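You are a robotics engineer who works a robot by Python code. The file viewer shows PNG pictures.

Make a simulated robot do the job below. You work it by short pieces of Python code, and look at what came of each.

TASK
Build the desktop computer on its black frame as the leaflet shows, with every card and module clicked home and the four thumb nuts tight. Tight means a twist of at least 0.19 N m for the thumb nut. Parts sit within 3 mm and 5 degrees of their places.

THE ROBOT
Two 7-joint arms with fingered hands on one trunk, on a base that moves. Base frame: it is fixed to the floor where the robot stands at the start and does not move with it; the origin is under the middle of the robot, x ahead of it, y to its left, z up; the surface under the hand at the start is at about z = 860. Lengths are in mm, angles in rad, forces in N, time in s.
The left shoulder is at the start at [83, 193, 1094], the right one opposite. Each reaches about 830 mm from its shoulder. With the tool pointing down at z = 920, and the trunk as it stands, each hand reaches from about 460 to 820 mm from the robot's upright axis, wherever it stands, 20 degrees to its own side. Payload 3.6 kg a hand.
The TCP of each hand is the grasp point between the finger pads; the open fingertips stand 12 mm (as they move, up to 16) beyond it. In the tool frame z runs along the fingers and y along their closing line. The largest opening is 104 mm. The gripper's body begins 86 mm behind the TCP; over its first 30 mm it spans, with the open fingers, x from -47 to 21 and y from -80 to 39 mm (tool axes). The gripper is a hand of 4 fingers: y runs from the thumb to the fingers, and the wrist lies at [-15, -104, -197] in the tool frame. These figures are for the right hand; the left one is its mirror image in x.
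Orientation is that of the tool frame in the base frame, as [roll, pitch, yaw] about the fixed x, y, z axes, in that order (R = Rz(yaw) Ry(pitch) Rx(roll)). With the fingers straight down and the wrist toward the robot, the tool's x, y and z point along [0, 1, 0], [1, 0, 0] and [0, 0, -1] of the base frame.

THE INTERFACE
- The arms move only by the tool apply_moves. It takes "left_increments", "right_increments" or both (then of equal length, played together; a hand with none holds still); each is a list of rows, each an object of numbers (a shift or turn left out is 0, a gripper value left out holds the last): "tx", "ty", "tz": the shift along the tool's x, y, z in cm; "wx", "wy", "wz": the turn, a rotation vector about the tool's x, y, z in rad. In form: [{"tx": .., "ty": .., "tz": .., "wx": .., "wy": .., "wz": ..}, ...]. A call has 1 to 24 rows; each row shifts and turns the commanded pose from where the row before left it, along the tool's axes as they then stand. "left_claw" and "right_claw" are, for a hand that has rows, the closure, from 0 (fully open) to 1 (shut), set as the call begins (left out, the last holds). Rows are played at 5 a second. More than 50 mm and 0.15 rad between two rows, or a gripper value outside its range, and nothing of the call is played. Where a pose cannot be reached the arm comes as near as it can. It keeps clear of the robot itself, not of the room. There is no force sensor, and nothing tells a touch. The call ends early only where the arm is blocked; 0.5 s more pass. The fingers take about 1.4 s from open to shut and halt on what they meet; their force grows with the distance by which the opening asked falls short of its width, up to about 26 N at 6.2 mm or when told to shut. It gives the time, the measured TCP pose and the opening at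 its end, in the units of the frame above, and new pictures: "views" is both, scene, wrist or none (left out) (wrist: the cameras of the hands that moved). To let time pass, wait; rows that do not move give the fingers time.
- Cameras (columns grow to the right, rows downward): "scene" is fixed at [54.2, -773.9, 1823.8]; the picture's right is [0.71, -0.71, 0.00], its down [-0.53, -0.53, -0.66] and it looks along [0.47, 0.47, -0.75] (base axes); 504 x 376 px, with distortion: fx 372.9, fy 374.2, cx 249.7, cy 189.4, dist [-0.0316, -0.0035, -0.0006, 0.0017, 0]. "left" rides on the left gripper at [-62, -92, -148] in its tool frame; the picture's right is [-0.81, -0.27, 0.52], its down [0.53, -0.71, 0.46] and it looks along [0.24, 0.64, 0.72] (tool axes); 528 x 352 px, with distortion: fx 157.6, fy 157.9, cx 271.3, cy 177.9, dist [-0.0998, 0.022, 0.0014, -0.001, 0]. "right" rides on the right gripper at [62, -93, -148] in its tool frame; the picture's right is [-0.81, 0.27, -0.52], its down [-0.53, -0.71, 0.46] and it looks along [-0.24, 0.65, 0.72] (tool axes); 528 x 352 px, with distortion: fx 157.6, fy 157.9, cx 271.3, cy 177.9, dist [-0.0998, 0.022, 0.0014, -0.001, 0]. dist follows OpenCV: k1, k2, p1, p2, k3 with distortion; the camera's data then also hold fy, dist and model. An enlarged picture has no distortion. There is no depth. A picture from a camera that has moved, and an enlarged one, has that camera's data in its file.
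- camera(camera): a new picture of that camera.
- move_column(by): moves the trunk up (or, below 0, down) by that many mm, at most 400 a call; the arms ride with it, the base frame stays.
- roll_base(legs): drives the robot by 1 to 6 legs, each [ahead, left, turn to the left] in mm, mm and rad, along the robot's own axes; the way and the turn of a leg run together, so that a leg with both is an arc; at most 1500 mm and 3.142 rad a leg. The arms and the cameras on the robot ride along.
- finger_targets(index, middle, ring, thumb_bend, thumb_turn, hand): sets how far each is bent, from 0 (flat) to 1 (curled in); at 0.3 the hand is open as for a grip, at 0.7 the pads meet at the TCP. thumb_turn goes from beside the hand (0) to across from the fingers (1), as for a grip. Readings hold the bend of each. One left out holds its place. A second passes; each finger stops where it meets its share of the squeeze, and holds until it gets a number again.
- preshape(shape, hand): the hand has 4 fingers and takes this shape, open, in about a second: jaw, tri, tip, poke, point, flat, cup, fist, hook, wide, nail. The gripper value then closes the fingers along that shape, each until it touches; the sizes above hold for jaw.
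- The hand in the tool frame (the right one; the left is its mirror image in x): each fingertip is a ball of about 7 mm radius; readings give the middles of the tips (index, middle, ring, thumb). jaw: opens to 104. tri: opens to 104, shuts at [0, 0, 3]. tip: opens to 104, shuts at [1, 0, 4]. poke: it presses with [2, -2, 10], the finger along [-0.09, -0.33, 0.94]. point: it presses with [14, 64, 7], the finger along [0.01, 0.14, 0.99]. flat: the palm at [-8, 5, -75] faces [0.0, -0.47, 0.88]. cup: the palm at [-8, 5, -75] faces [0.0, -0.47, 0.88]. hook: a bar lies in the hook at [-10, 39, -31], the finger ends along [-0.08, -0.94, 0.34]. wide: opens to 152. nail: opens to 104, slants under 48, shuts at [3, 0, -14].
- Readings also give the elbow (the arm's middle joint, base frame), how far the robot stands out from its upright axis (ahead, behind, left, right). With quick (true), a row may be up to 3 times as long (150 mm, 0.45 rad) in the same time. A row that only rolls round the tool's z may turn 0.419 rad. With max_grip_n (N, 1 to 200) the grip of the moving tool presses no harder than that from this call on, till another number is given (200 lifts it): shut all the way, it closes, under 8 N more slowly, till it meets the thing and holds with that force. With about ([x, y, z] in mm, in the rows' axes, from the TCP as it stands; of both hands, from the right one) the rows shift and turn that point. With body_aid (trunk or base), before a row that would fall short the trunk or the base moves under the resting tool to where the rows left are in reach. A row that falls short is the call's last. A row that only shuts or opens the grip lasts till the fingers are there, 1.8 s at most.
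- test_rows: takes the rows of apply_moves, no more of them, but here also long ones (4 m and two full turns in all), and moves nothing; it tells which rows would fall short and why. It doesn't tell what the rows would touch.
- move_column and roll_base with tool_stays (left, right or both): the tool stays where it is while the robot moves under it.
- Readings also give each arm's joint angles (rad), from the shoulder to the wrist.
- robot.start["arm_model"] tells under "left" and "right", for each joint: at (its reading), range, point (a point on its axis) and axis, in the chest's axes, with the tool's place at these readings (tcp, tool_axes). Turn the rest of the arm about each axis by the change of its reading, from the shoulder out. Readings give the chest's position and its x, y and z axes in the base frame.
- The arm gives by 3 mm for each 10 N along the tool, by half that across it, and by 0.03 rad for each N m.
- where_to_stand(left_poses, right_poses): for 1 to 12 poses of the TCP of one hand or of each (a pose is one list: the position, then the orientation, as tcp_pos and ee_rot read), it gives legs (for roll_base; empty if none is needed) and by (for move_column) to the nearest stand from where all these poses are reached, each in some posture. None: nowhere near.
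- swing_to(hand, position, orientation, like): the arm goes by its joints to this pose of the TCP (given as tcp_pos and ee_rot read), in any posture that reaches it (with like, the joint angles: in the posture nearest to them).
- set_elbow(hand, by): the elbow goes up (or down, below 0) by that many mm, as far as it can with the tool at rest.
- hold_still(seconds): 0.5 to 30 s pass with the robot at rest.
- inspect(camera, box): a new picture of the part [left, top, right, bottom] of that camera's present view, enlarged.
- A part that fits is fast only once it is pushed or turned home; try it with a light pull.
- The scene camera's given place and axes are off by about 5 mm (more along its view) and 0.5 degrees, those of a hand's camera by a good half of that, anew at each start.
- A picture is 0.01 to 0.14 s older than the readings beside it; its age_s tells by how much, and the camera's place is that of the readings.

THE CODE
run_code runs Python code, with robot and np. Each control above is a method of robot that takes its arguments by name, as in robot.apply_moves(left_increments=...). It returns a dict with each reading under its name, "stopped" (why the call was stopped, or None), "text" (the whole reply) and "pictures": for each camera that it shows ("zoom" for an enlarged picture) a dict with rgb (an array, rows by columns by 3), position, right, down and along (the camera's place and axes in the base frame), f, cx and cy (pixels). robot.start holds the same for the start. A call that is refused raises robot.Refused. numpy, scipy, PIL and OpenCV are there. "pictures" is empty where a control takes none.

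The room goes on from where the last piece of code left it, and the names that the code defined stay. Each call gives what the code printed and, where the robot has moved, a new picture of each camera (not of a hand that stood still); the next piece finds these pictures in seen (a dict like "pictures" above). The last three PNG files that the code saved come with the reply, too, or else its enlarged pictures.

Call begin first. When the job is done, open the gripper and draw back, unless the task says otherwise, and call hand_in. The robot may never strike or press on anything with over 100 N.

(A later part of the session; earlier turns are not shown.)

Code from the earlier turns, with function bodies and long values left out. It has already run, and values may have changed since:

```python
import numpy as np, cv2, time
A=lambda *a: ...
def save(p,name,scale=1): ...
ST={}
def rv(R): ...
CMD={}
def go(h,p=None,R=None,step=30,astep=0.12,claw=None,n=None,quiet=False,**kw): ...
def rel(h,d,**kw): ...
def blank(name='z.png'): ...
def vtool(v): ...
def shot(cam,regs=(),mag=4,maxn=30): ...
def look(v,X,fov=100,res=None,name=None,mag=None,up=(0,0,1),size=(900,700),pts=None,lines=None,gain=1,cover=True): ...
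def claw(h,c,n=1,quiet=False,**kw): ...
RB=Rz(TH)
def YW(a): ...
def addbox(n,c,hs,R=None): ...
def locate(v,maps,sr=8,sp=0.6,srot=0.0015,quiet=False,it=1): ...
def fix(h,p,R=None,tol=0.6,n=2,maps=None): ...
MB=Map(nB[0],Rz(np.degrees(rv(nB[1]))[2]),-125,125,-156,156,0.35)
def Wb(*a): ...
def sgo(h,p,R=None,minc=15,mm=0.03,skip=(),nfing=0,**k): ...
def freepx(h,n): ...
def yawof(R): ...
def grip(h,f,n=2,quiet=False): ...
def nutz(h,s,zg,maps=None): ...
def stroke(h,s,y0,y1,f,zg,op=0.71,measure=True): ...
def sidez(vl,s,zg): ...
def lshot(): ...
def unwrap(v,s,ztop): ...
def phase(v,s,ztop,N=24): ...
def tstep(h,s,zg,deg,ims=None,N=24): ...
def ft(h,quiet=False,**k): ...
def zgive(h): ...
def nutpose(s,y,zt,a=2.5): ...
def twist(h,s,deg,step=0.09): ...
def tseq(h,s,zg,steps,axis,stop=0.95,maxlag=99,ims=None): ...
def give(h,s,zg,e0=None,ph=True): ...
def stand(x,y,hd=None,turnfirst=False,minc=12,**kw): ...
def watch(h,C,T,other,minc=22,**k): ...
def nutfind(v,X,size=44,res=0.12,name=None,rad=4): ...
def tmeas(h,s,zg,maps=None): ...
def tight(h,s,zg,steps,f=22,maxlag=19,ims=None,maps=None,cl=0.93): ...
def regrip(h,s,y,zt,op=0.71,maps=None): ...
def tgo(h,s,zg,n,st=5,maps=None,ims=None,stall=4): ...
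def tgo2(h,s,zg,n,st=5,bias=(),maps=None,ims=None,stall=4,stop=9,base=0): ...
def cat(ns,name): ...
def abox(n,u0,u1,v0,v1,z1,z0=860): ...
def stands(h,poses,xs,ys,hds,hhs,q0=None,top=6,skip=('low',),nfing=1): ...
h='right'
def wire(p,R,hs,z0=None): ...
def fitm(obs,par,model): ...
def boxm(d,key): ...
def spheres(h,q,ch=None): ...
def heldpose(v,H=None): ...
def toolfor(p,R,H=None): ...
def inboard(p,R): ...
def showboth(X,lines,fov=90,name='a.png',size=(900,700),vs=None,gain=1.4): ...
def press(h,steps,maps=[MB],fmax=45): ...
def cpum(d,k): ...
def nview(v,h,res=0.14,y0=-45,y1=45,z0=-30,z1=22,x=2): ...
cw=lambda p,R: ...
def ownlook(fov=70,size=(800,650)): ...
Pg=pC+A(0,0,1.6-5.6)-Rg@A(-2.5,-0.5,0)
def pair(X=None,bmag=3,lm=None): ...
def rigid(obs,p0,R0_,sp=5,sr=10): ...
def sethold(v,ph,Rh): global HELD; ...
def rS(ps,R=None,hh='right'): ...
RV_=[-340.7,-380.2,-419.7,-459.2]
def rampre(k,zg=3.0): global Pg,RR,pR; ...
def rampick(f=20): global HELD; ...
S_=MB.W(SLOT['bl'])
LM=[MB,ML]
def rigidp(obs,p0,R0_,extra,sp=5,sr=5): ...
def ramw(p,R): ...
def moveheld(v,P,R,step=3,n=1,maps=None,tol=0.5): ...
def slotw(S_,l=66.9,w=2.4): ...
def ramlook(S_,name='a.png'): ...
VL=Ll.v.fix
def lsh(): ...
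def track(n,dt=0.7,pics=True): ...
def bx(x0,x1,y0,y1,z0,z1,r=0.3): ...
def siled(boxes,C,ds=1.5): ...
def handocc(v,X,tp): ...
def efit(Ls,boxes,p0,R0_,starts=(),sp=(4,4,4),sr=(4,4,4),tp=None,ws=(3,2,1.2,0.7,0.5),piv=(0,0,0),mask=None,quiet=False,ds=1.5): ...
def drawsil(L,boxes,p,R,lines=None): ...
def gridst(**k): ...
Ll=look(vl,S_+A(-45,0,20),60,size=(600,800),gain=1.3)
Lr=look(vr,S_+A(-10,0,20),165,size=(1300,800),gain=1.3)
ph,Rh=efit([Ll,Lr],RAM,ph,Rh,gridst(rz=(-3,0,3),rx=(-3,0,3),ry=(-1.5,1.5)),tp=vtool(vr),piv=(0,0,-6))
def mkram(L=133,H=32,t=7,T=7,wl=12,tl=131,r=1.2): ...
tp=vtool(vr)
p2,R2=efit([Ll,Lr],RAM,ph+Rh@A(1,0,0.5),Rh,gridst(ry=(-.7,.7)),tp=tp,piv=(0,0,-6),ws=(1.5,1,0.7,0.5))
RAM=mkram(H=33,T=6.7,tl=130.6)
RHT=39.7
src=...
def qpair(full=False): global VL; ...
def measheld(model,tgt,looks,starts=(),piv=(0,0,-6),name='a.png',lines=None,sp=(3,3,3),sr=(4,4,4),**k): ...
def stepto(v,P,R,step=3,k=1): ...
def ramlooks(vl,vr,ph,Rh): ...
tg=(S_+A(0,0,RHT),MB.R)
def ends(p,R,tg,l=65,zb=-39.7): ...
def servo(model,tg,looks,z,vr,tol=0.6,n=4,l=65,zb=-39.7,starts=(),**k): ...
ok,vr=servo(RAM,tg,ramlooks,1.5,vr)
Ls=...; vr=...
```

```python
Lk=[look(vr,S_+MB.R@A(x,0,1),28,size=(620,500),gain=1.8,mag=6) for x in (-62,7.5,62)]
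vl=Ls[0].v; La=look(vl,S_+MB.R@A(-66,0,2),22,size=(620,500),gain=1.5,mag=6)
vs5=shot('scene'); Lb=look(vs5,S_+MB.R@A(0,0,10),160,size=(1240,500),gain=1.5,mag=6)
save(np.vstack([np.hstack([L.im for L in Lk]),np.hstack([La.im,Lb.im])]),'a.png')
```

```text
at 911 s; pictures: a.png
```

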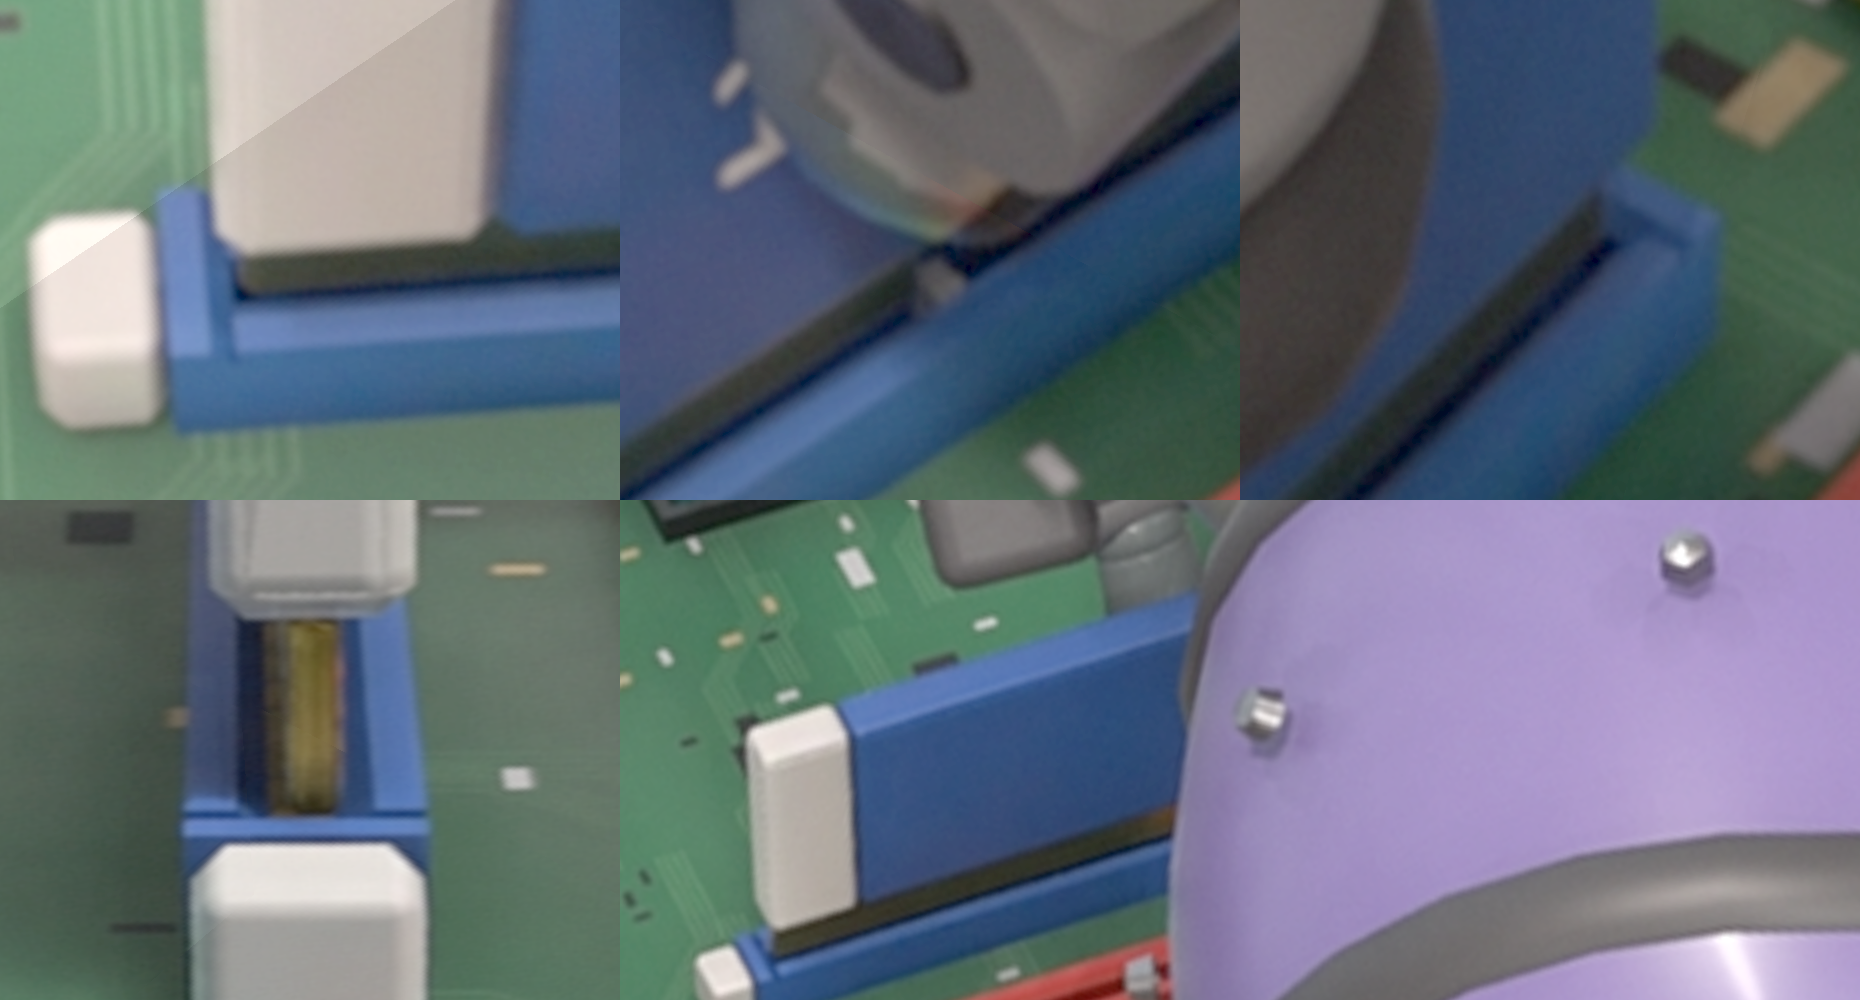

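```python
rel(h,MB.R@A(-1.0,-0.4,2.0),n=1); rel(h,(0,0,-2),n=1)
p,R,vr,Ls=measheld(RAM,tg,ramlooks,gridst(z=(-2,1))); print(ends(p,R,tg).round(2))
Lk=[look(vr,S_+MB.R@A(x,0,1),28,size=(620,500),gain=1.8,mag=6) for x in (-62,7.5,62)]; save(np.hstack([L.im for L in Lk]),'b.png')
```

```text
r t911 p [444.9  -4.9 925.2] err [ 0.7 -0.2  2.8] [ 0.4 -0.3 -0.4] w 3.4 q [ 1.62  0.18 -1.24  1.3   1.37 -1.03 -0.42] 
r t912 p [444.5  -4.7 923.2] err [ 0.3 -0.   2.8] [ 0.5 -0.1 -0.3] w 3.8 q [ 1.62  0.18 -1.24  1.3   1.37 -1.03 -0.42] 
efit [np.float64(0.61), np.float64(0.66)] [ 0.73 -0.28  1.17  2.78 -0.79 -0.26] others [np.float64(0.63), np.float64(0.62), np.float64(0.52)]
  off [-0.04 -0.88 -1.63] rot [ 0.89 -0.13  0.22] give [-0.44 -0.08  3.36] w 3.8 t912
[[ 0.14 -0.53 -1.83]
 [-0.11 -0.14 -1.39]]
at 912 s; pictures: scene, a.png, b.png
```

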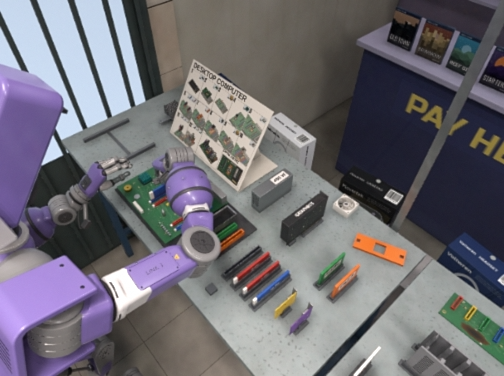

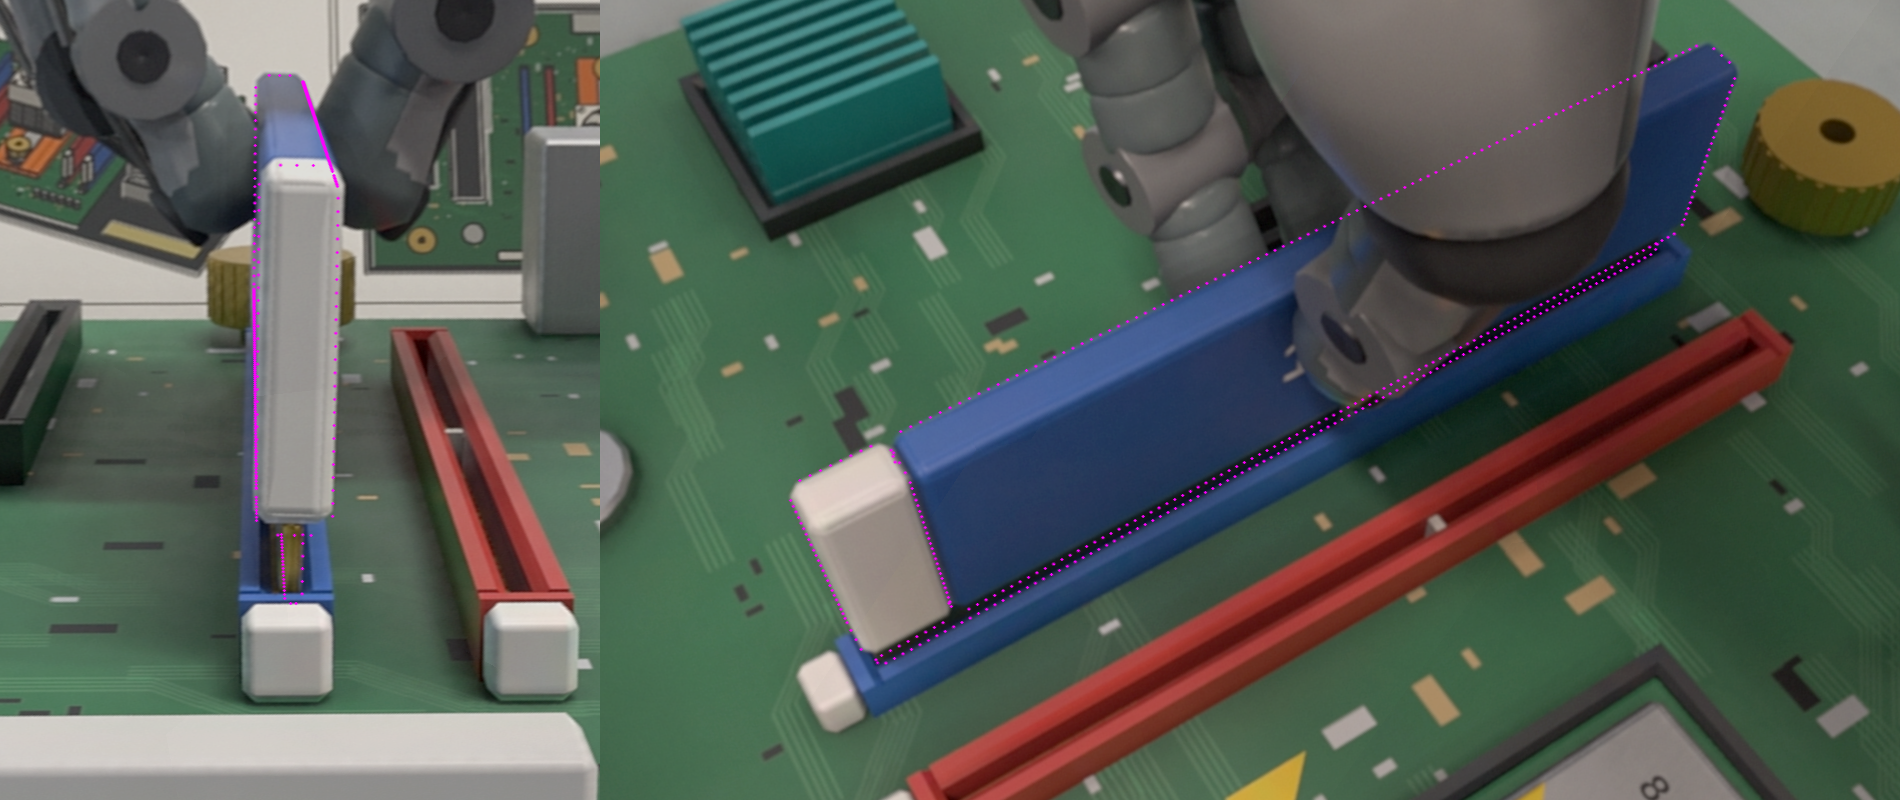

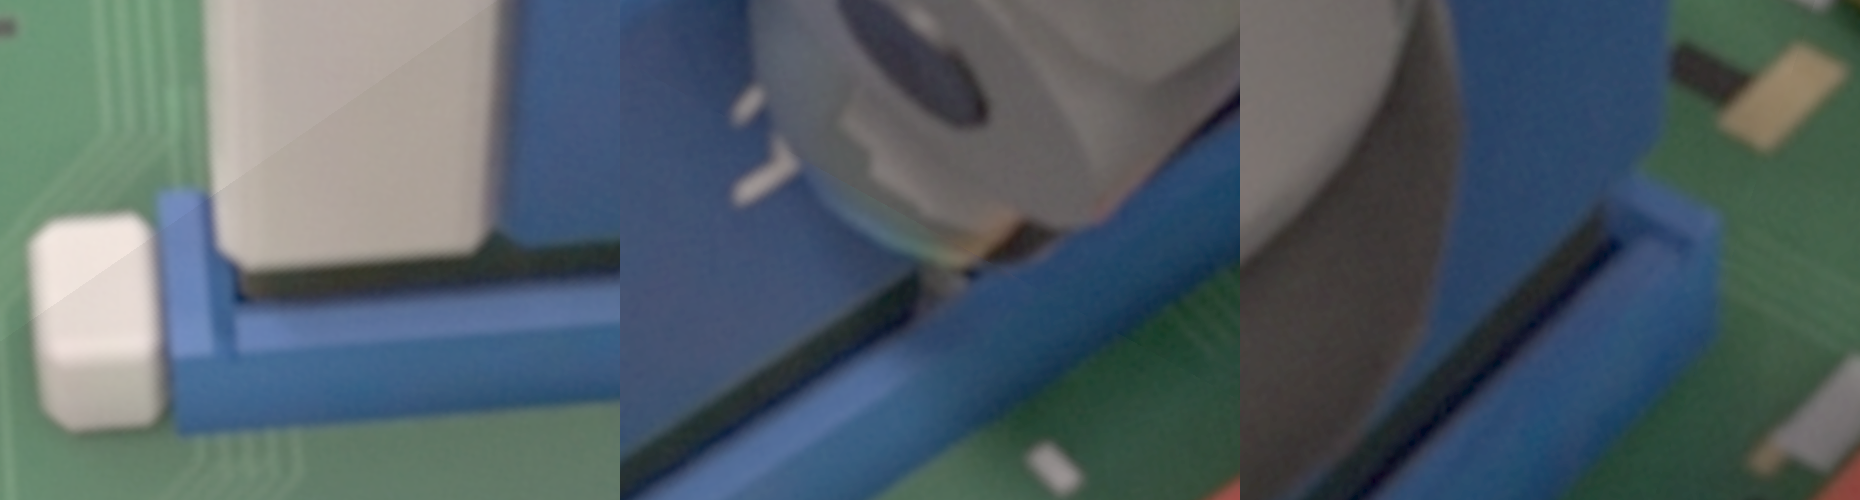

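```python
claw(h,1.0,max_grip_n=14,n=2)
def wig(dz,ax=0.8,ay=0.8):
    for d_ in [(0,ay,0),(-ax,0,0),(0,-2*ay,0),(2*ax,0,0),(-ax,ay,0)]:
        go(h,CMD[h][0]+MB.R@A(d_)+A(0,0,-dz/5),n=1,quiet=True)
rel(h,MB.R@A(0.3,0.7,0),quiet=True); wig(2.5)
p,R,vr,Ls=measheld(RAM,tg,ramlooks,gridst(z=(-2,1,2))); print(ends(p,R,tg).round(2)); blank('b.png')
```

```text
right claw 1.0 w 3.6 [[9.1, 7.9, 3.7], [-9.1, 9.2, 4.0], [-26.3, -4.0, -65.5], [-1.5, -8.7, 2.7]] [0.7, 0.69, 1.0, 0.69, 1.0] 
efit [np.float64(0.7), np.float64(0.7)] [-0.24 -0.21  0.74 -0.03  0.47  0.17] others [np.float64(0.7), np.float64(0.67), np.float64(0.67), np.float64(0.67)]
  off [ 0.19 -0.31 -1.43] rot [0.93 0.38 0.43] give [-0.32  0.01  5.33] w 3.0 t915
[[ 0.02 -0.16 -1.05]
 [-0.26  0.69 -1.76]]
at 915 s; pictures: scene, a.png, b.png
```

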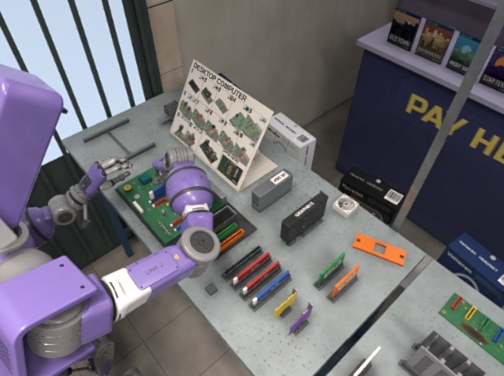

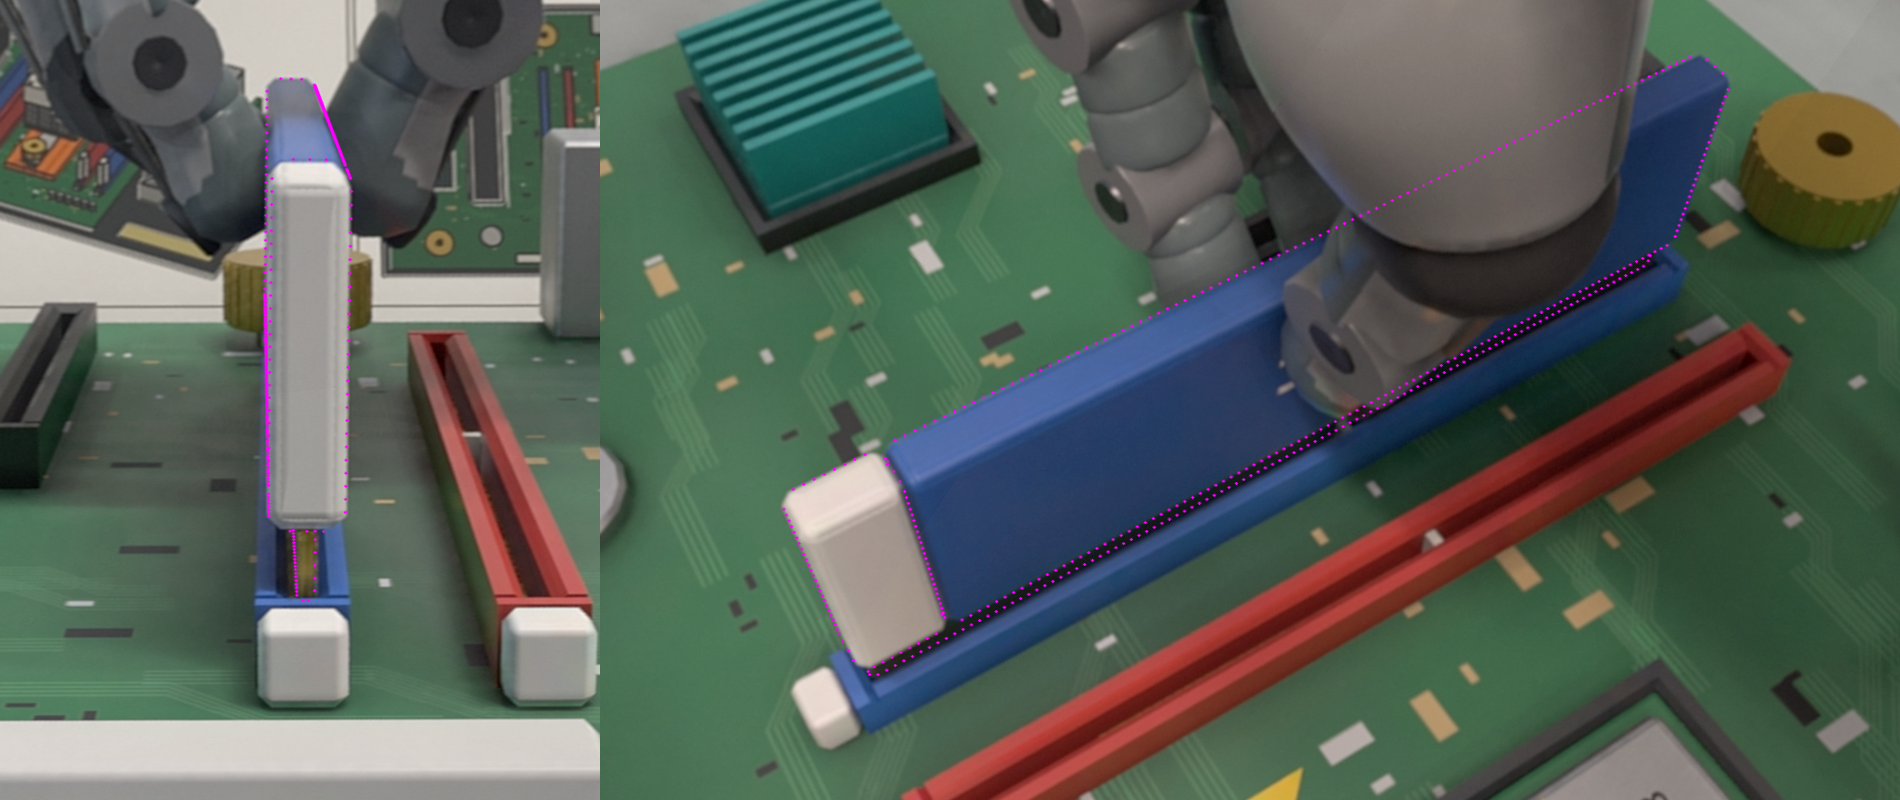

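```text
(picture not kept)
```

```python
claw(h,1.0,max_grip_n=24,n=2)
for i in range(4):
    rel(h,(0,0,-2),n=1,quiet=True); p,R,vr,Ls=measheld(RAM,tg,ramlooks,gridst(z=(-2,1))); e=ends(p,R,tg); print(e.round(2).tolist(),ST['right_fingertips'])
    if e[:,2].max()<-5 or (vtool(vr)[0]-CMD[h][0])[2]>10: break
```

```text
right claw 1.0 w 2.4 [[7.6, 7.5, 3.3], [-5.4, 7.9, 3.3], [-26.3, -4.0, -65.5], [0.1, -8.2, 2.4]] [0.7, 0.69, 1.0, 0.69, 1.0] 
efit [np.float64(0.72), np.float64(0.72)] [-0.67 -0.23  0.4  -0.17  0.02  0.03] others [np.float64(0.72), np.float64(0.7), np.float64(0.7)]
  off [ 0.16 -0.16 -1.61] rot [0.77 0.33 0.43] give [0.33 0.34 6.74] w 2.4 t916
[[0.03, -0.13, -1.3], [-0.28, 0.71, -1.89]] [[7.6, 7.5, 3.3], [-5.4, 7.9, 3.3], [-26.3, -4.0, -65.5], [0.1, -8.2, 2.4]]
efit [np.float64(0.69), np.float64(0.77)] [-0.15  0.21 -0.25 -0.45 -0.21  0.05] others [np.float64(0.73), np.float64(0.73), np.float64(0.73)]
  off [-0.29  0.39 -3.09] rot [0.39 0.13 0.54] give [0.08 0.66 7.51] w 2.6 t917
[[-0.26, 0.04, -3.02], [-0.6, 1.11, -3.12]] [[7.6, 7.5, 3.3], [-5.4, 7.9, 3.3], [-26.3, -4.0, -65.5], [0.1, -8.2, 2.4]]
efit [np.float64(0.67), np.float64(0.76)] [ 1.26  0.83 -0.12 -1.14  0.11  0.07] others [np.float64(0.71), np.float64(0.71), np.float64(0.71)]
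  off [-0.4   1.75 -4.12] rot [-0.86  0.43  0.92] give [-1.27  1.13  8.6 ] w 3.7 t917
[[-0.56, 0.11, -3.7], [-0.94, 2.01, -4.5]] [[7.6, 8.9, 3.0], [-11.2, 7.6, 2.9], [-26.3, -4.0, -65.5], [-0.6, -8.7, 2.4]]
efit [np.float64(0.67), np.float64(0.75)] [ 0.1   0.28 -0.1  -0.54  0.08  0.2 ] others [np.float64(0.71), np.float64(0.71), np.float64(0.71)]
  off [-0.43  2.34 -4.73] rot [-1.33  0.49  1.11] give [-1.38  1.39 10.09] w 4.1 t918
[[-0.61, 0.15, -4.24], [-1.03, 2.48, -5.17]] [[7.6, 8.9, 3.0], [-12.0, 7.7, 2.9], [-26.3, -4.0, -65.5], [-0.6, -8.7, 2.4]]
at 918 s; pictures: scene, right, a.png
```

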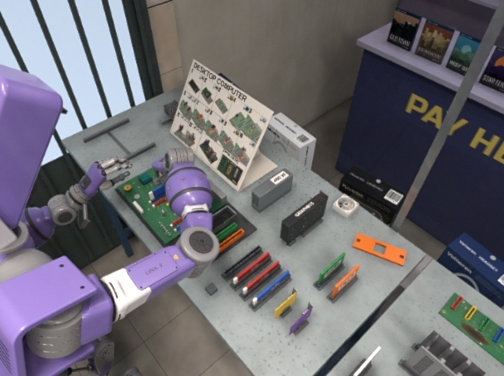

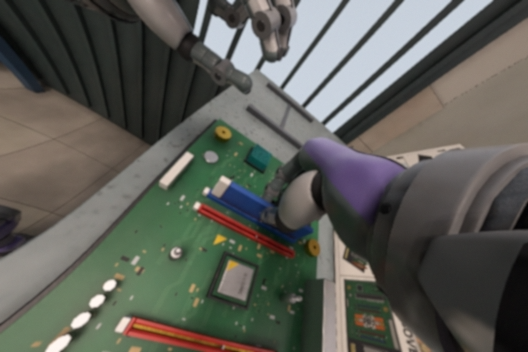

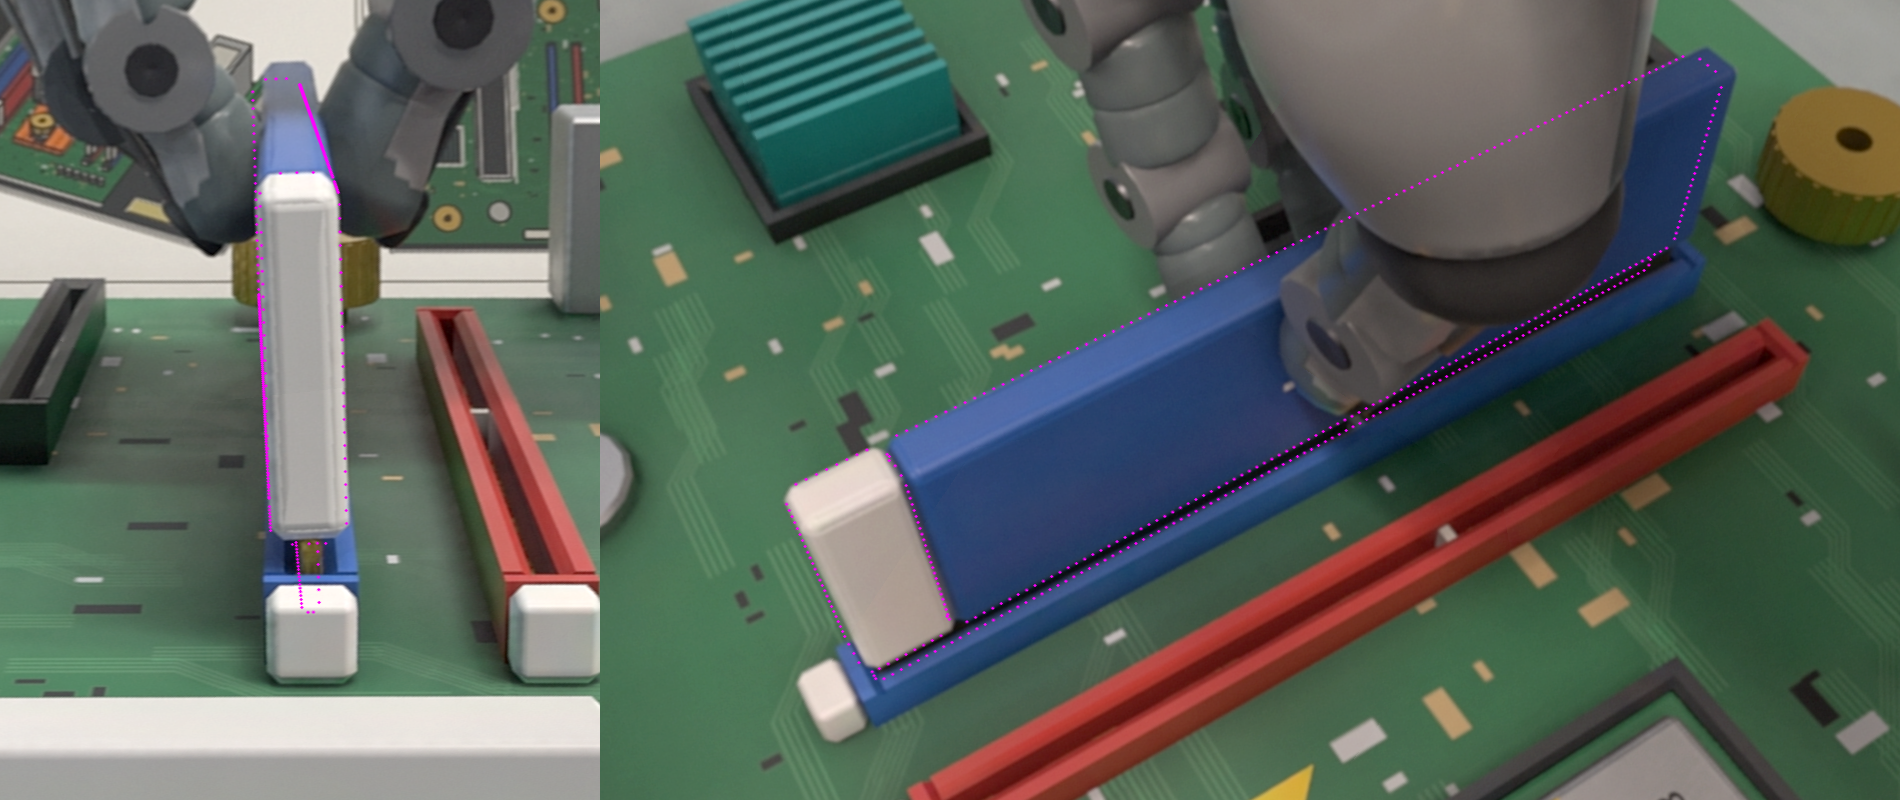

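```python
rel(h,(0,0,7.5),step=3,quiet=True); claw(h,0.8,n=3,max_grip_n=200); rel(h,(0,0,30),step=8)
def seat(model,tg,looks,z0=-4,name='a.png',l=65,zb=-39.7,piv=None,st=None,**k):
    vl,vr=qpair(); p0=tg[0]+A(0,0,z0); Ls=looks(vl,vr,p0,tg[1])
    p,R=efit(Ls,model,p0,tg[1],gridst(z=(-2,0,2),ry=(-1,0,1)) if st is None else st,tp=vtool(vr),piv=(0,0,zb) if piv is None else piv,sp=(0.15,0.1,3),sr=(1.5,2,0.06),ws=(1.5,1,0.7,0.5),quiet=True,**k)
    e=ends(p,R,tg,l,zb); print('seat z near/far',e[:,2].round(2),'xy',e[:,:2].mean(0).round(2),'roll %.1f'%np.degrees(rv(tg[1].T@R))[0],'give',(vtool(vr)[0]-CMD[h][0]).round(2))
    if name: save(np.hstack([drawsil(L,model,p,R) for L in Ls]),name)
    return p,R,e
p,R,e=seat(RAM,tg,ramlooks,-3)
def overtop(p,R,x,up=5,yo=21.5,yaw=90):
    T=p+R@A(x,0,0); Rt=YW(yaw); P=T+A(0,0,13+up)-Rt@A(0,yo,0)
    go(h,P+A(0,0,6),Rt,step=15,quiet=True); fix(h,P,Rt,maps=[MB],n=2,tol=0.7)
overtop(p,R,20,up=2)
vl,vr=qpair(); La=look(vl,p+A(0,-10,5),80,size=(800,600),gain=1.3); La.save('b.png')
```

```text
right claw 0.8 w 21.3 [[7.9, 17.0, 4.0], [-9.4, 16.1, 4.3], [-25.7, -7.0, -55.8], [-0.2, -17.9, 3.2]] [0.62, 0.62, 0.95, 0.61, 1.0] 
r t922 p [443.6  -5.5 949.4] err [-1.  -1.5  2. ] [ 0.1  0.1 -0.2] w 21.3 q [ 1.67  0.18 -1.24  1.32  1.4  -1.06 -0.39] 
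seat z near/far [-3.95 -1.91] xy [0.02 0.01] roll -0.6 give [-1.45 -1.24  1.81]
fix right [0.27 0.01 0.46] [-0.23 -0.22  0.24] q [ 1.69  0.16 -1.22  1.17  1.48 -1.14 -0.55]
at 924 s; pictures: scene, right, a.png, b.png
```

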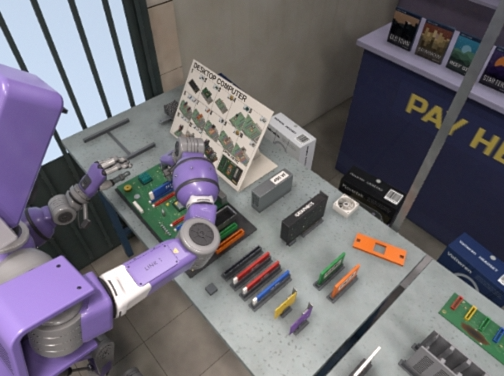

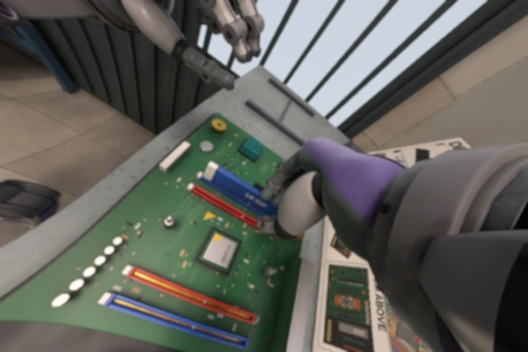

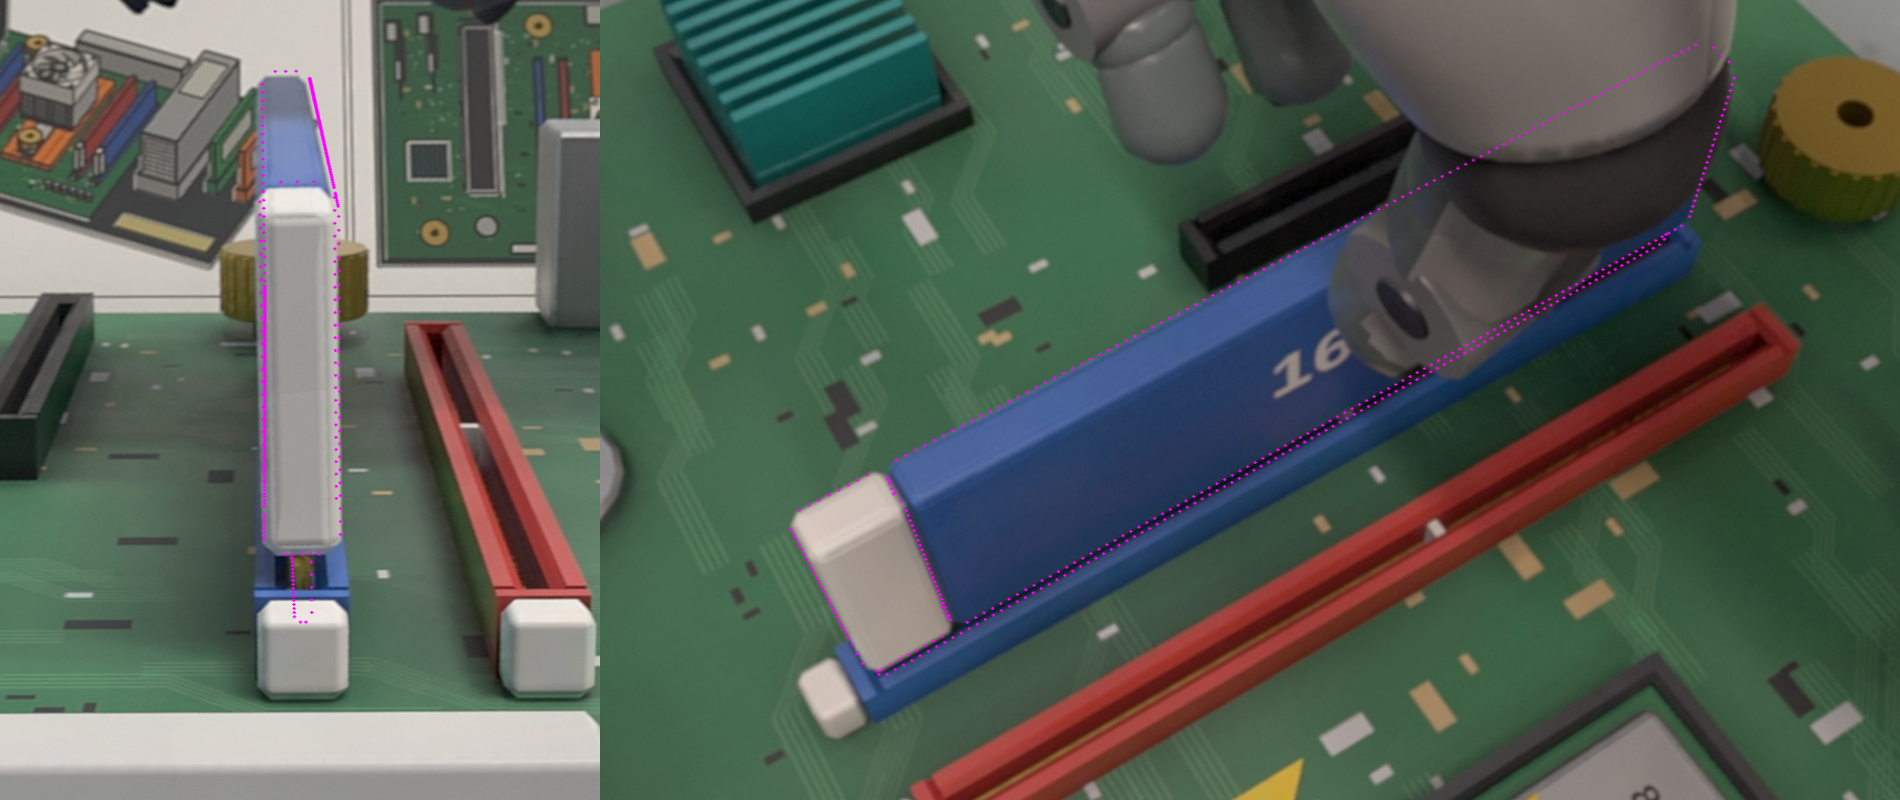

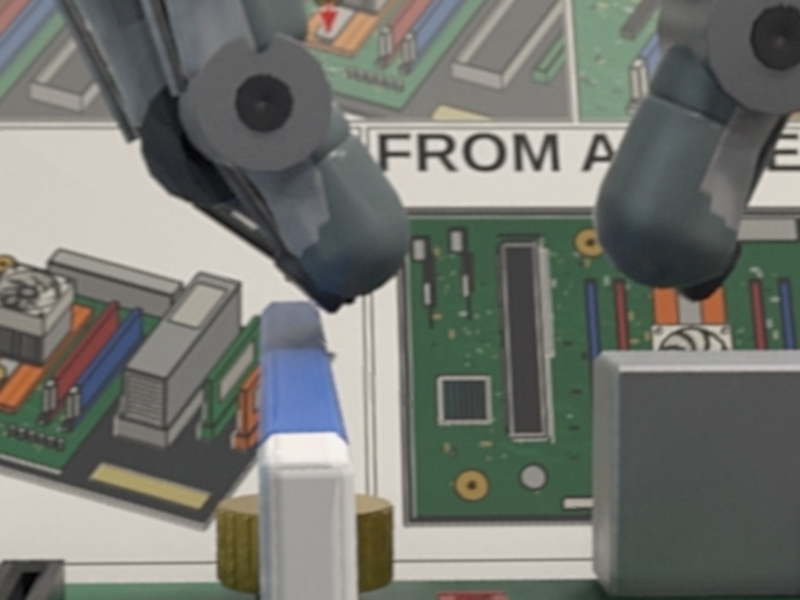

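```python
def overtop(p,R,x,up=3,yo=17.6,yaw=90,lift=6):
    T=p+R@A(x,0,0); Rt=YW(yaw); P=T+A(0,0,11.8+up)-Rt@A(0,yo,0)
    if lift: go(h,P+A(0,0,lift),Rt,step=15,quiet=True)
    fix(h,P,Rt,maps=[MB],n=2,tol=0.7)
overtop(p,R,20,up=3,lift=0)
o=press(h,[5,3,3,3,3,2,2],fmax=36)
p,R,e=seat(RAM,tg,ramlooks,-5)
vl,vr=qpair(); La=look(vl,p+A(0,-10,5),80,size=(800,600),gain=1.3); La.save('b.png')
```

```text
fix right [ 0.36 -0.02  0.47] [-0.2  -0.21  0.31] q [ 1.69  0.15 -1.22  1.15  1.48 -1.14 -0.55]
 z 57.03 F [0. 1. 6.] xy [0.1 0.2] w 21.8 [[8, 17, 4], [-9, 16, 4], [0, -18, 3]]
 z 56.26 F [ 4.  4. 13.] xy [0.5 0.6] w 22.3 [[9, 15, 3], [-9, 16, 2], [0, -18, 3]]
 z 56.39 F [ 2.  5. 23.] xy [0.3 0.7] w 21.5 [[8, 17, 4], [-8, 17, 4], [0, -18, 3]]
 z 54.00 F [12.  6. 25.] xy [1.9 1. ] w 21.5 [[8, 17, 4], [-8, 19, 4], [0, -18, 3]]
 z 52.84 F [ 6. 12. 32.] xy [0.9 1.8] w 21.5 [[8, 17, 4], [-9, 17, 4], [0, -18, 3]]
 z 52.93 F [ 6. 11. 39.] xy [0.9 1.7] w 20.8 [[10, 16, 4], [-8, 17, 4], [0, -18, 3]]
seat z near/far [-6.73 -6.55] xy [ 0.   -0.03] roll -1.7 give [-0.34  2.19 12.72]
at 930 s; pictures: scene, right, a.png, b.png
```

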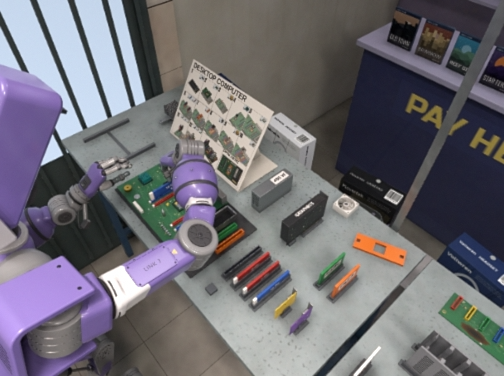

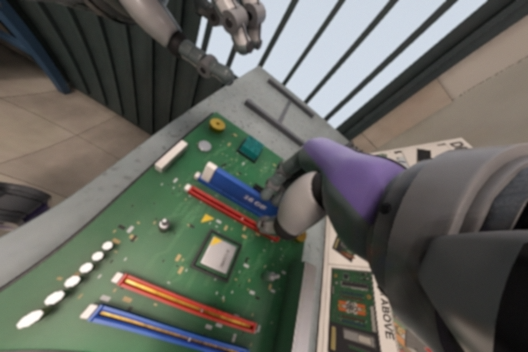

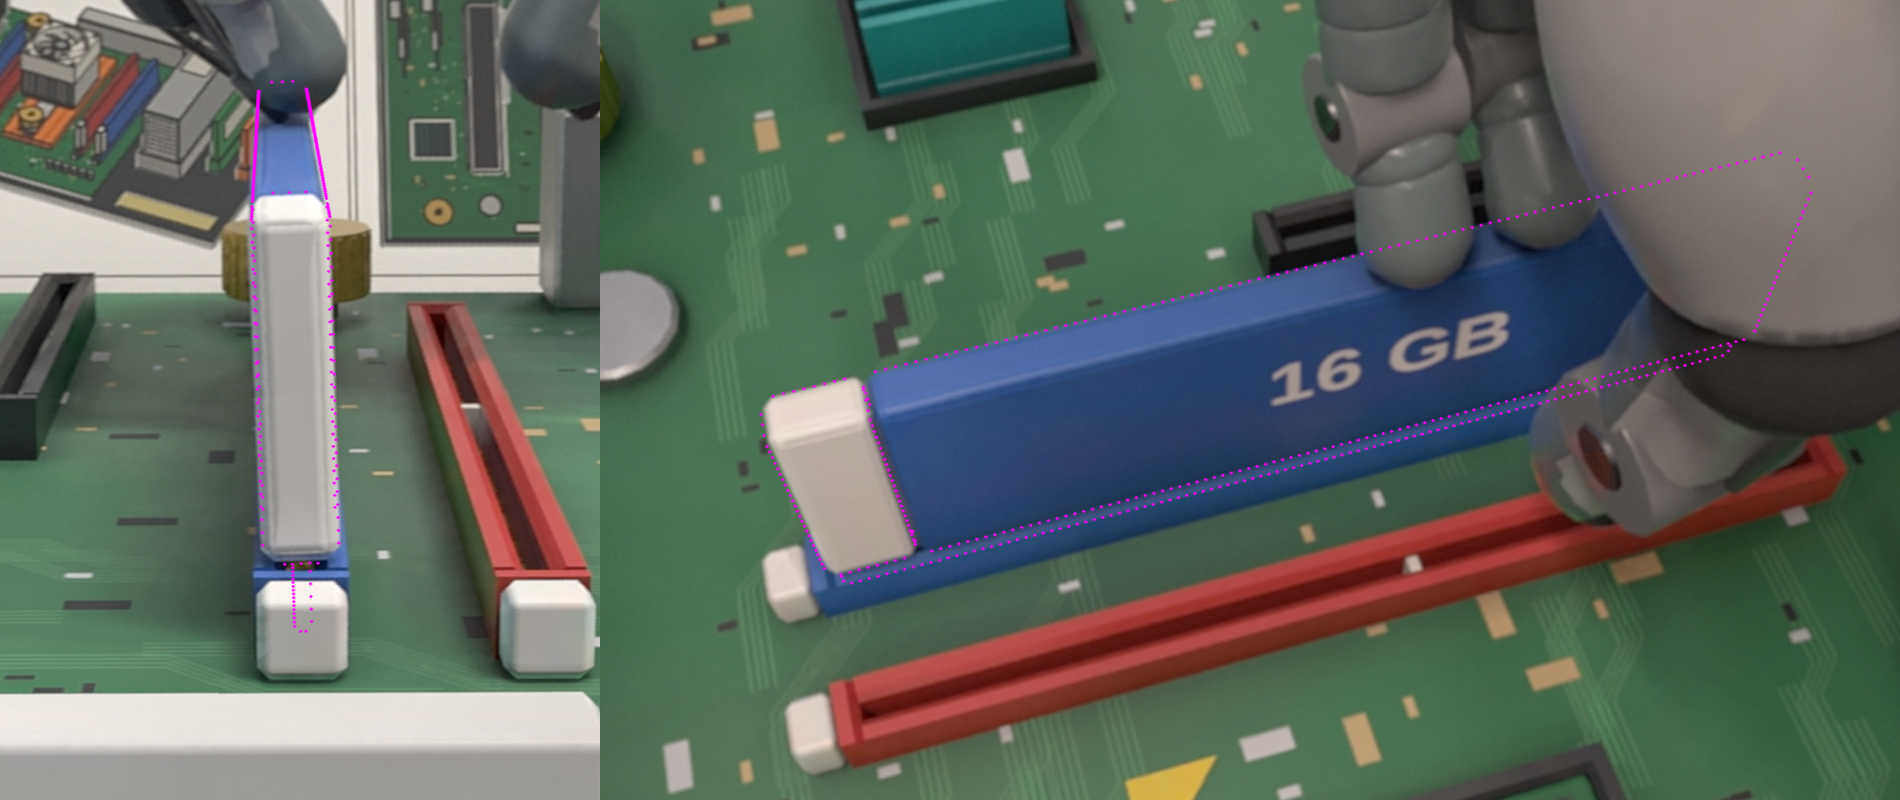

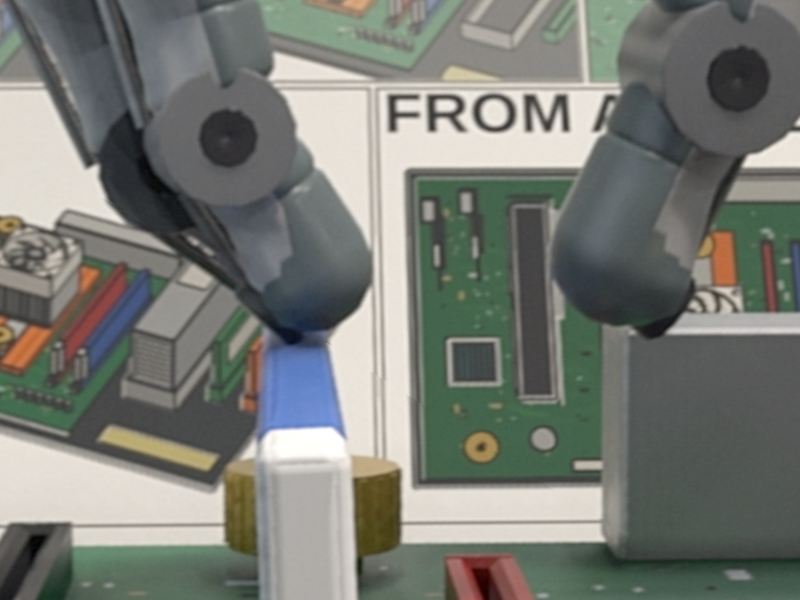

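```python
rel(h,(0,0,18),step=5,quiet=True); overtop(p,MB.R,-35,up=3,yo=16.5,lift=0); o=press(h,[6,4,3],fmax=28); rel(h,(0,0,45),step=8,quiet=True)
p,R,e=seat(RAM,tg,ramlooks,-6,name='b.png')
addbox('ramL',MB.W((0,3.3,20)),(68,15,21),MB.R)
sgo(h,MB.W((0,-40,110)),YW(90),minc=5)
def rampre(k,zg=1.0):
    global pR,RR,Pg
    pR=Wb(458.9,RV_[k],904.6); RR=RB; Rg=YW(90); Pg=pR+A(0,0,-zg)+Rg@A(0,0.2,0)
    claw(h,0.82,n=2,quiet=True,max_grip_n=200)
    sgo(h,Pg+A(0,0,80),Rg); go(h,Pg+A(0,0,22),Rg,step=20,quiet=True); fix(h,Pg+A(0,0,12),Rg,n=1); rel(h,(0,0,-12),step=4,quiet=True); fix(h,Pg,Rg,n=1,tol=0.8)
    v=shot(h); L=look(v,pR+A(-8,0,-8),170,size=(1200,700),gain=1.3)
    pR,RR=efit([L],RAM,pR,RR,gridst(y=(-1,1)),tp=vtool(v),sp=(2,2,0.4),sr=(0.3,0.1,0.3),mask=lambda X,L:X[:,2]>890,ws=(2,1.2,0.7,0.5))
    print('stick in tool',(vtool(v)[1].T@(pR-vtool(v)[0])).round(1),ST['right_width']); save(drawsil(L,RAM,pR,RR),'a.png')
rampre(1)
```

```text
fix right [-0.51  0.92  0.2 ] [0.16 0.1  0.25] q [ 1.65  0.22 -1.27  1.44  1.39 -1.11 -0.33]
 z 52.93 F [ 6.  2. 10.] xy [0.8 0.3] w 21.9 [[9, 17, 4], [-8, 17, 4], [0, -18, 3]]
 z 52.20 F [ 5.  6. 21.] xy [0.7 0.9] w 22.5 [[8, 17, 3], [-9, 16, 3], [0, -18, 3]]
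 z 52.01 F [ 5. 12. 30.] xy [0.7 1.8] w 21.5 [[8, 16, 4], [-9, 16, 4], [0, -18, 3]]
seat z near/far [-4.37 -3.63] xy [0.01 0.01] roll -1.6 give [-1.41 -0.26  2.06]
r t937 p [440.2 -56.9 989.2] err [-1.9  1.2 -0.6] [-0.   0.1  0.2] w 22.0 q [ 1.74  0.3  -1.2   1.41  1.51 -1.21 -0.42] 
r t940 p [ 433.8 -406.7  982.2] err [-0.5  1.2 -1.4] [ 0.1 -0.   0.2] w 19.6 q [ 1.51  1.09 -0.94  1.55  1.9  -1.41 -1.04] 
fix right [ 1.67 -0.08 -0.45] [ 0.05 -0.07 -0.43] q [ 1.41  1.06 -1.    1.49  1.87 -1.28 -1.15]
fix right [ 0.69 -0.14  0.22] [-0.02  0.02  0.07] q [ 1.39  1.05 -1.    1.48  1.86 -1.27 -1.17]
efit [np.float64(0.74)] [ 0.93  0.13 -0.    0.   -0.    0.04] others [np.float64(0.74), np.float64(0.74), np.float64(0.74)]
stick in tool [-0.2  0.  -0.8] 19.6
at 943 s; pictures: scene, right, b.png, a.png
```

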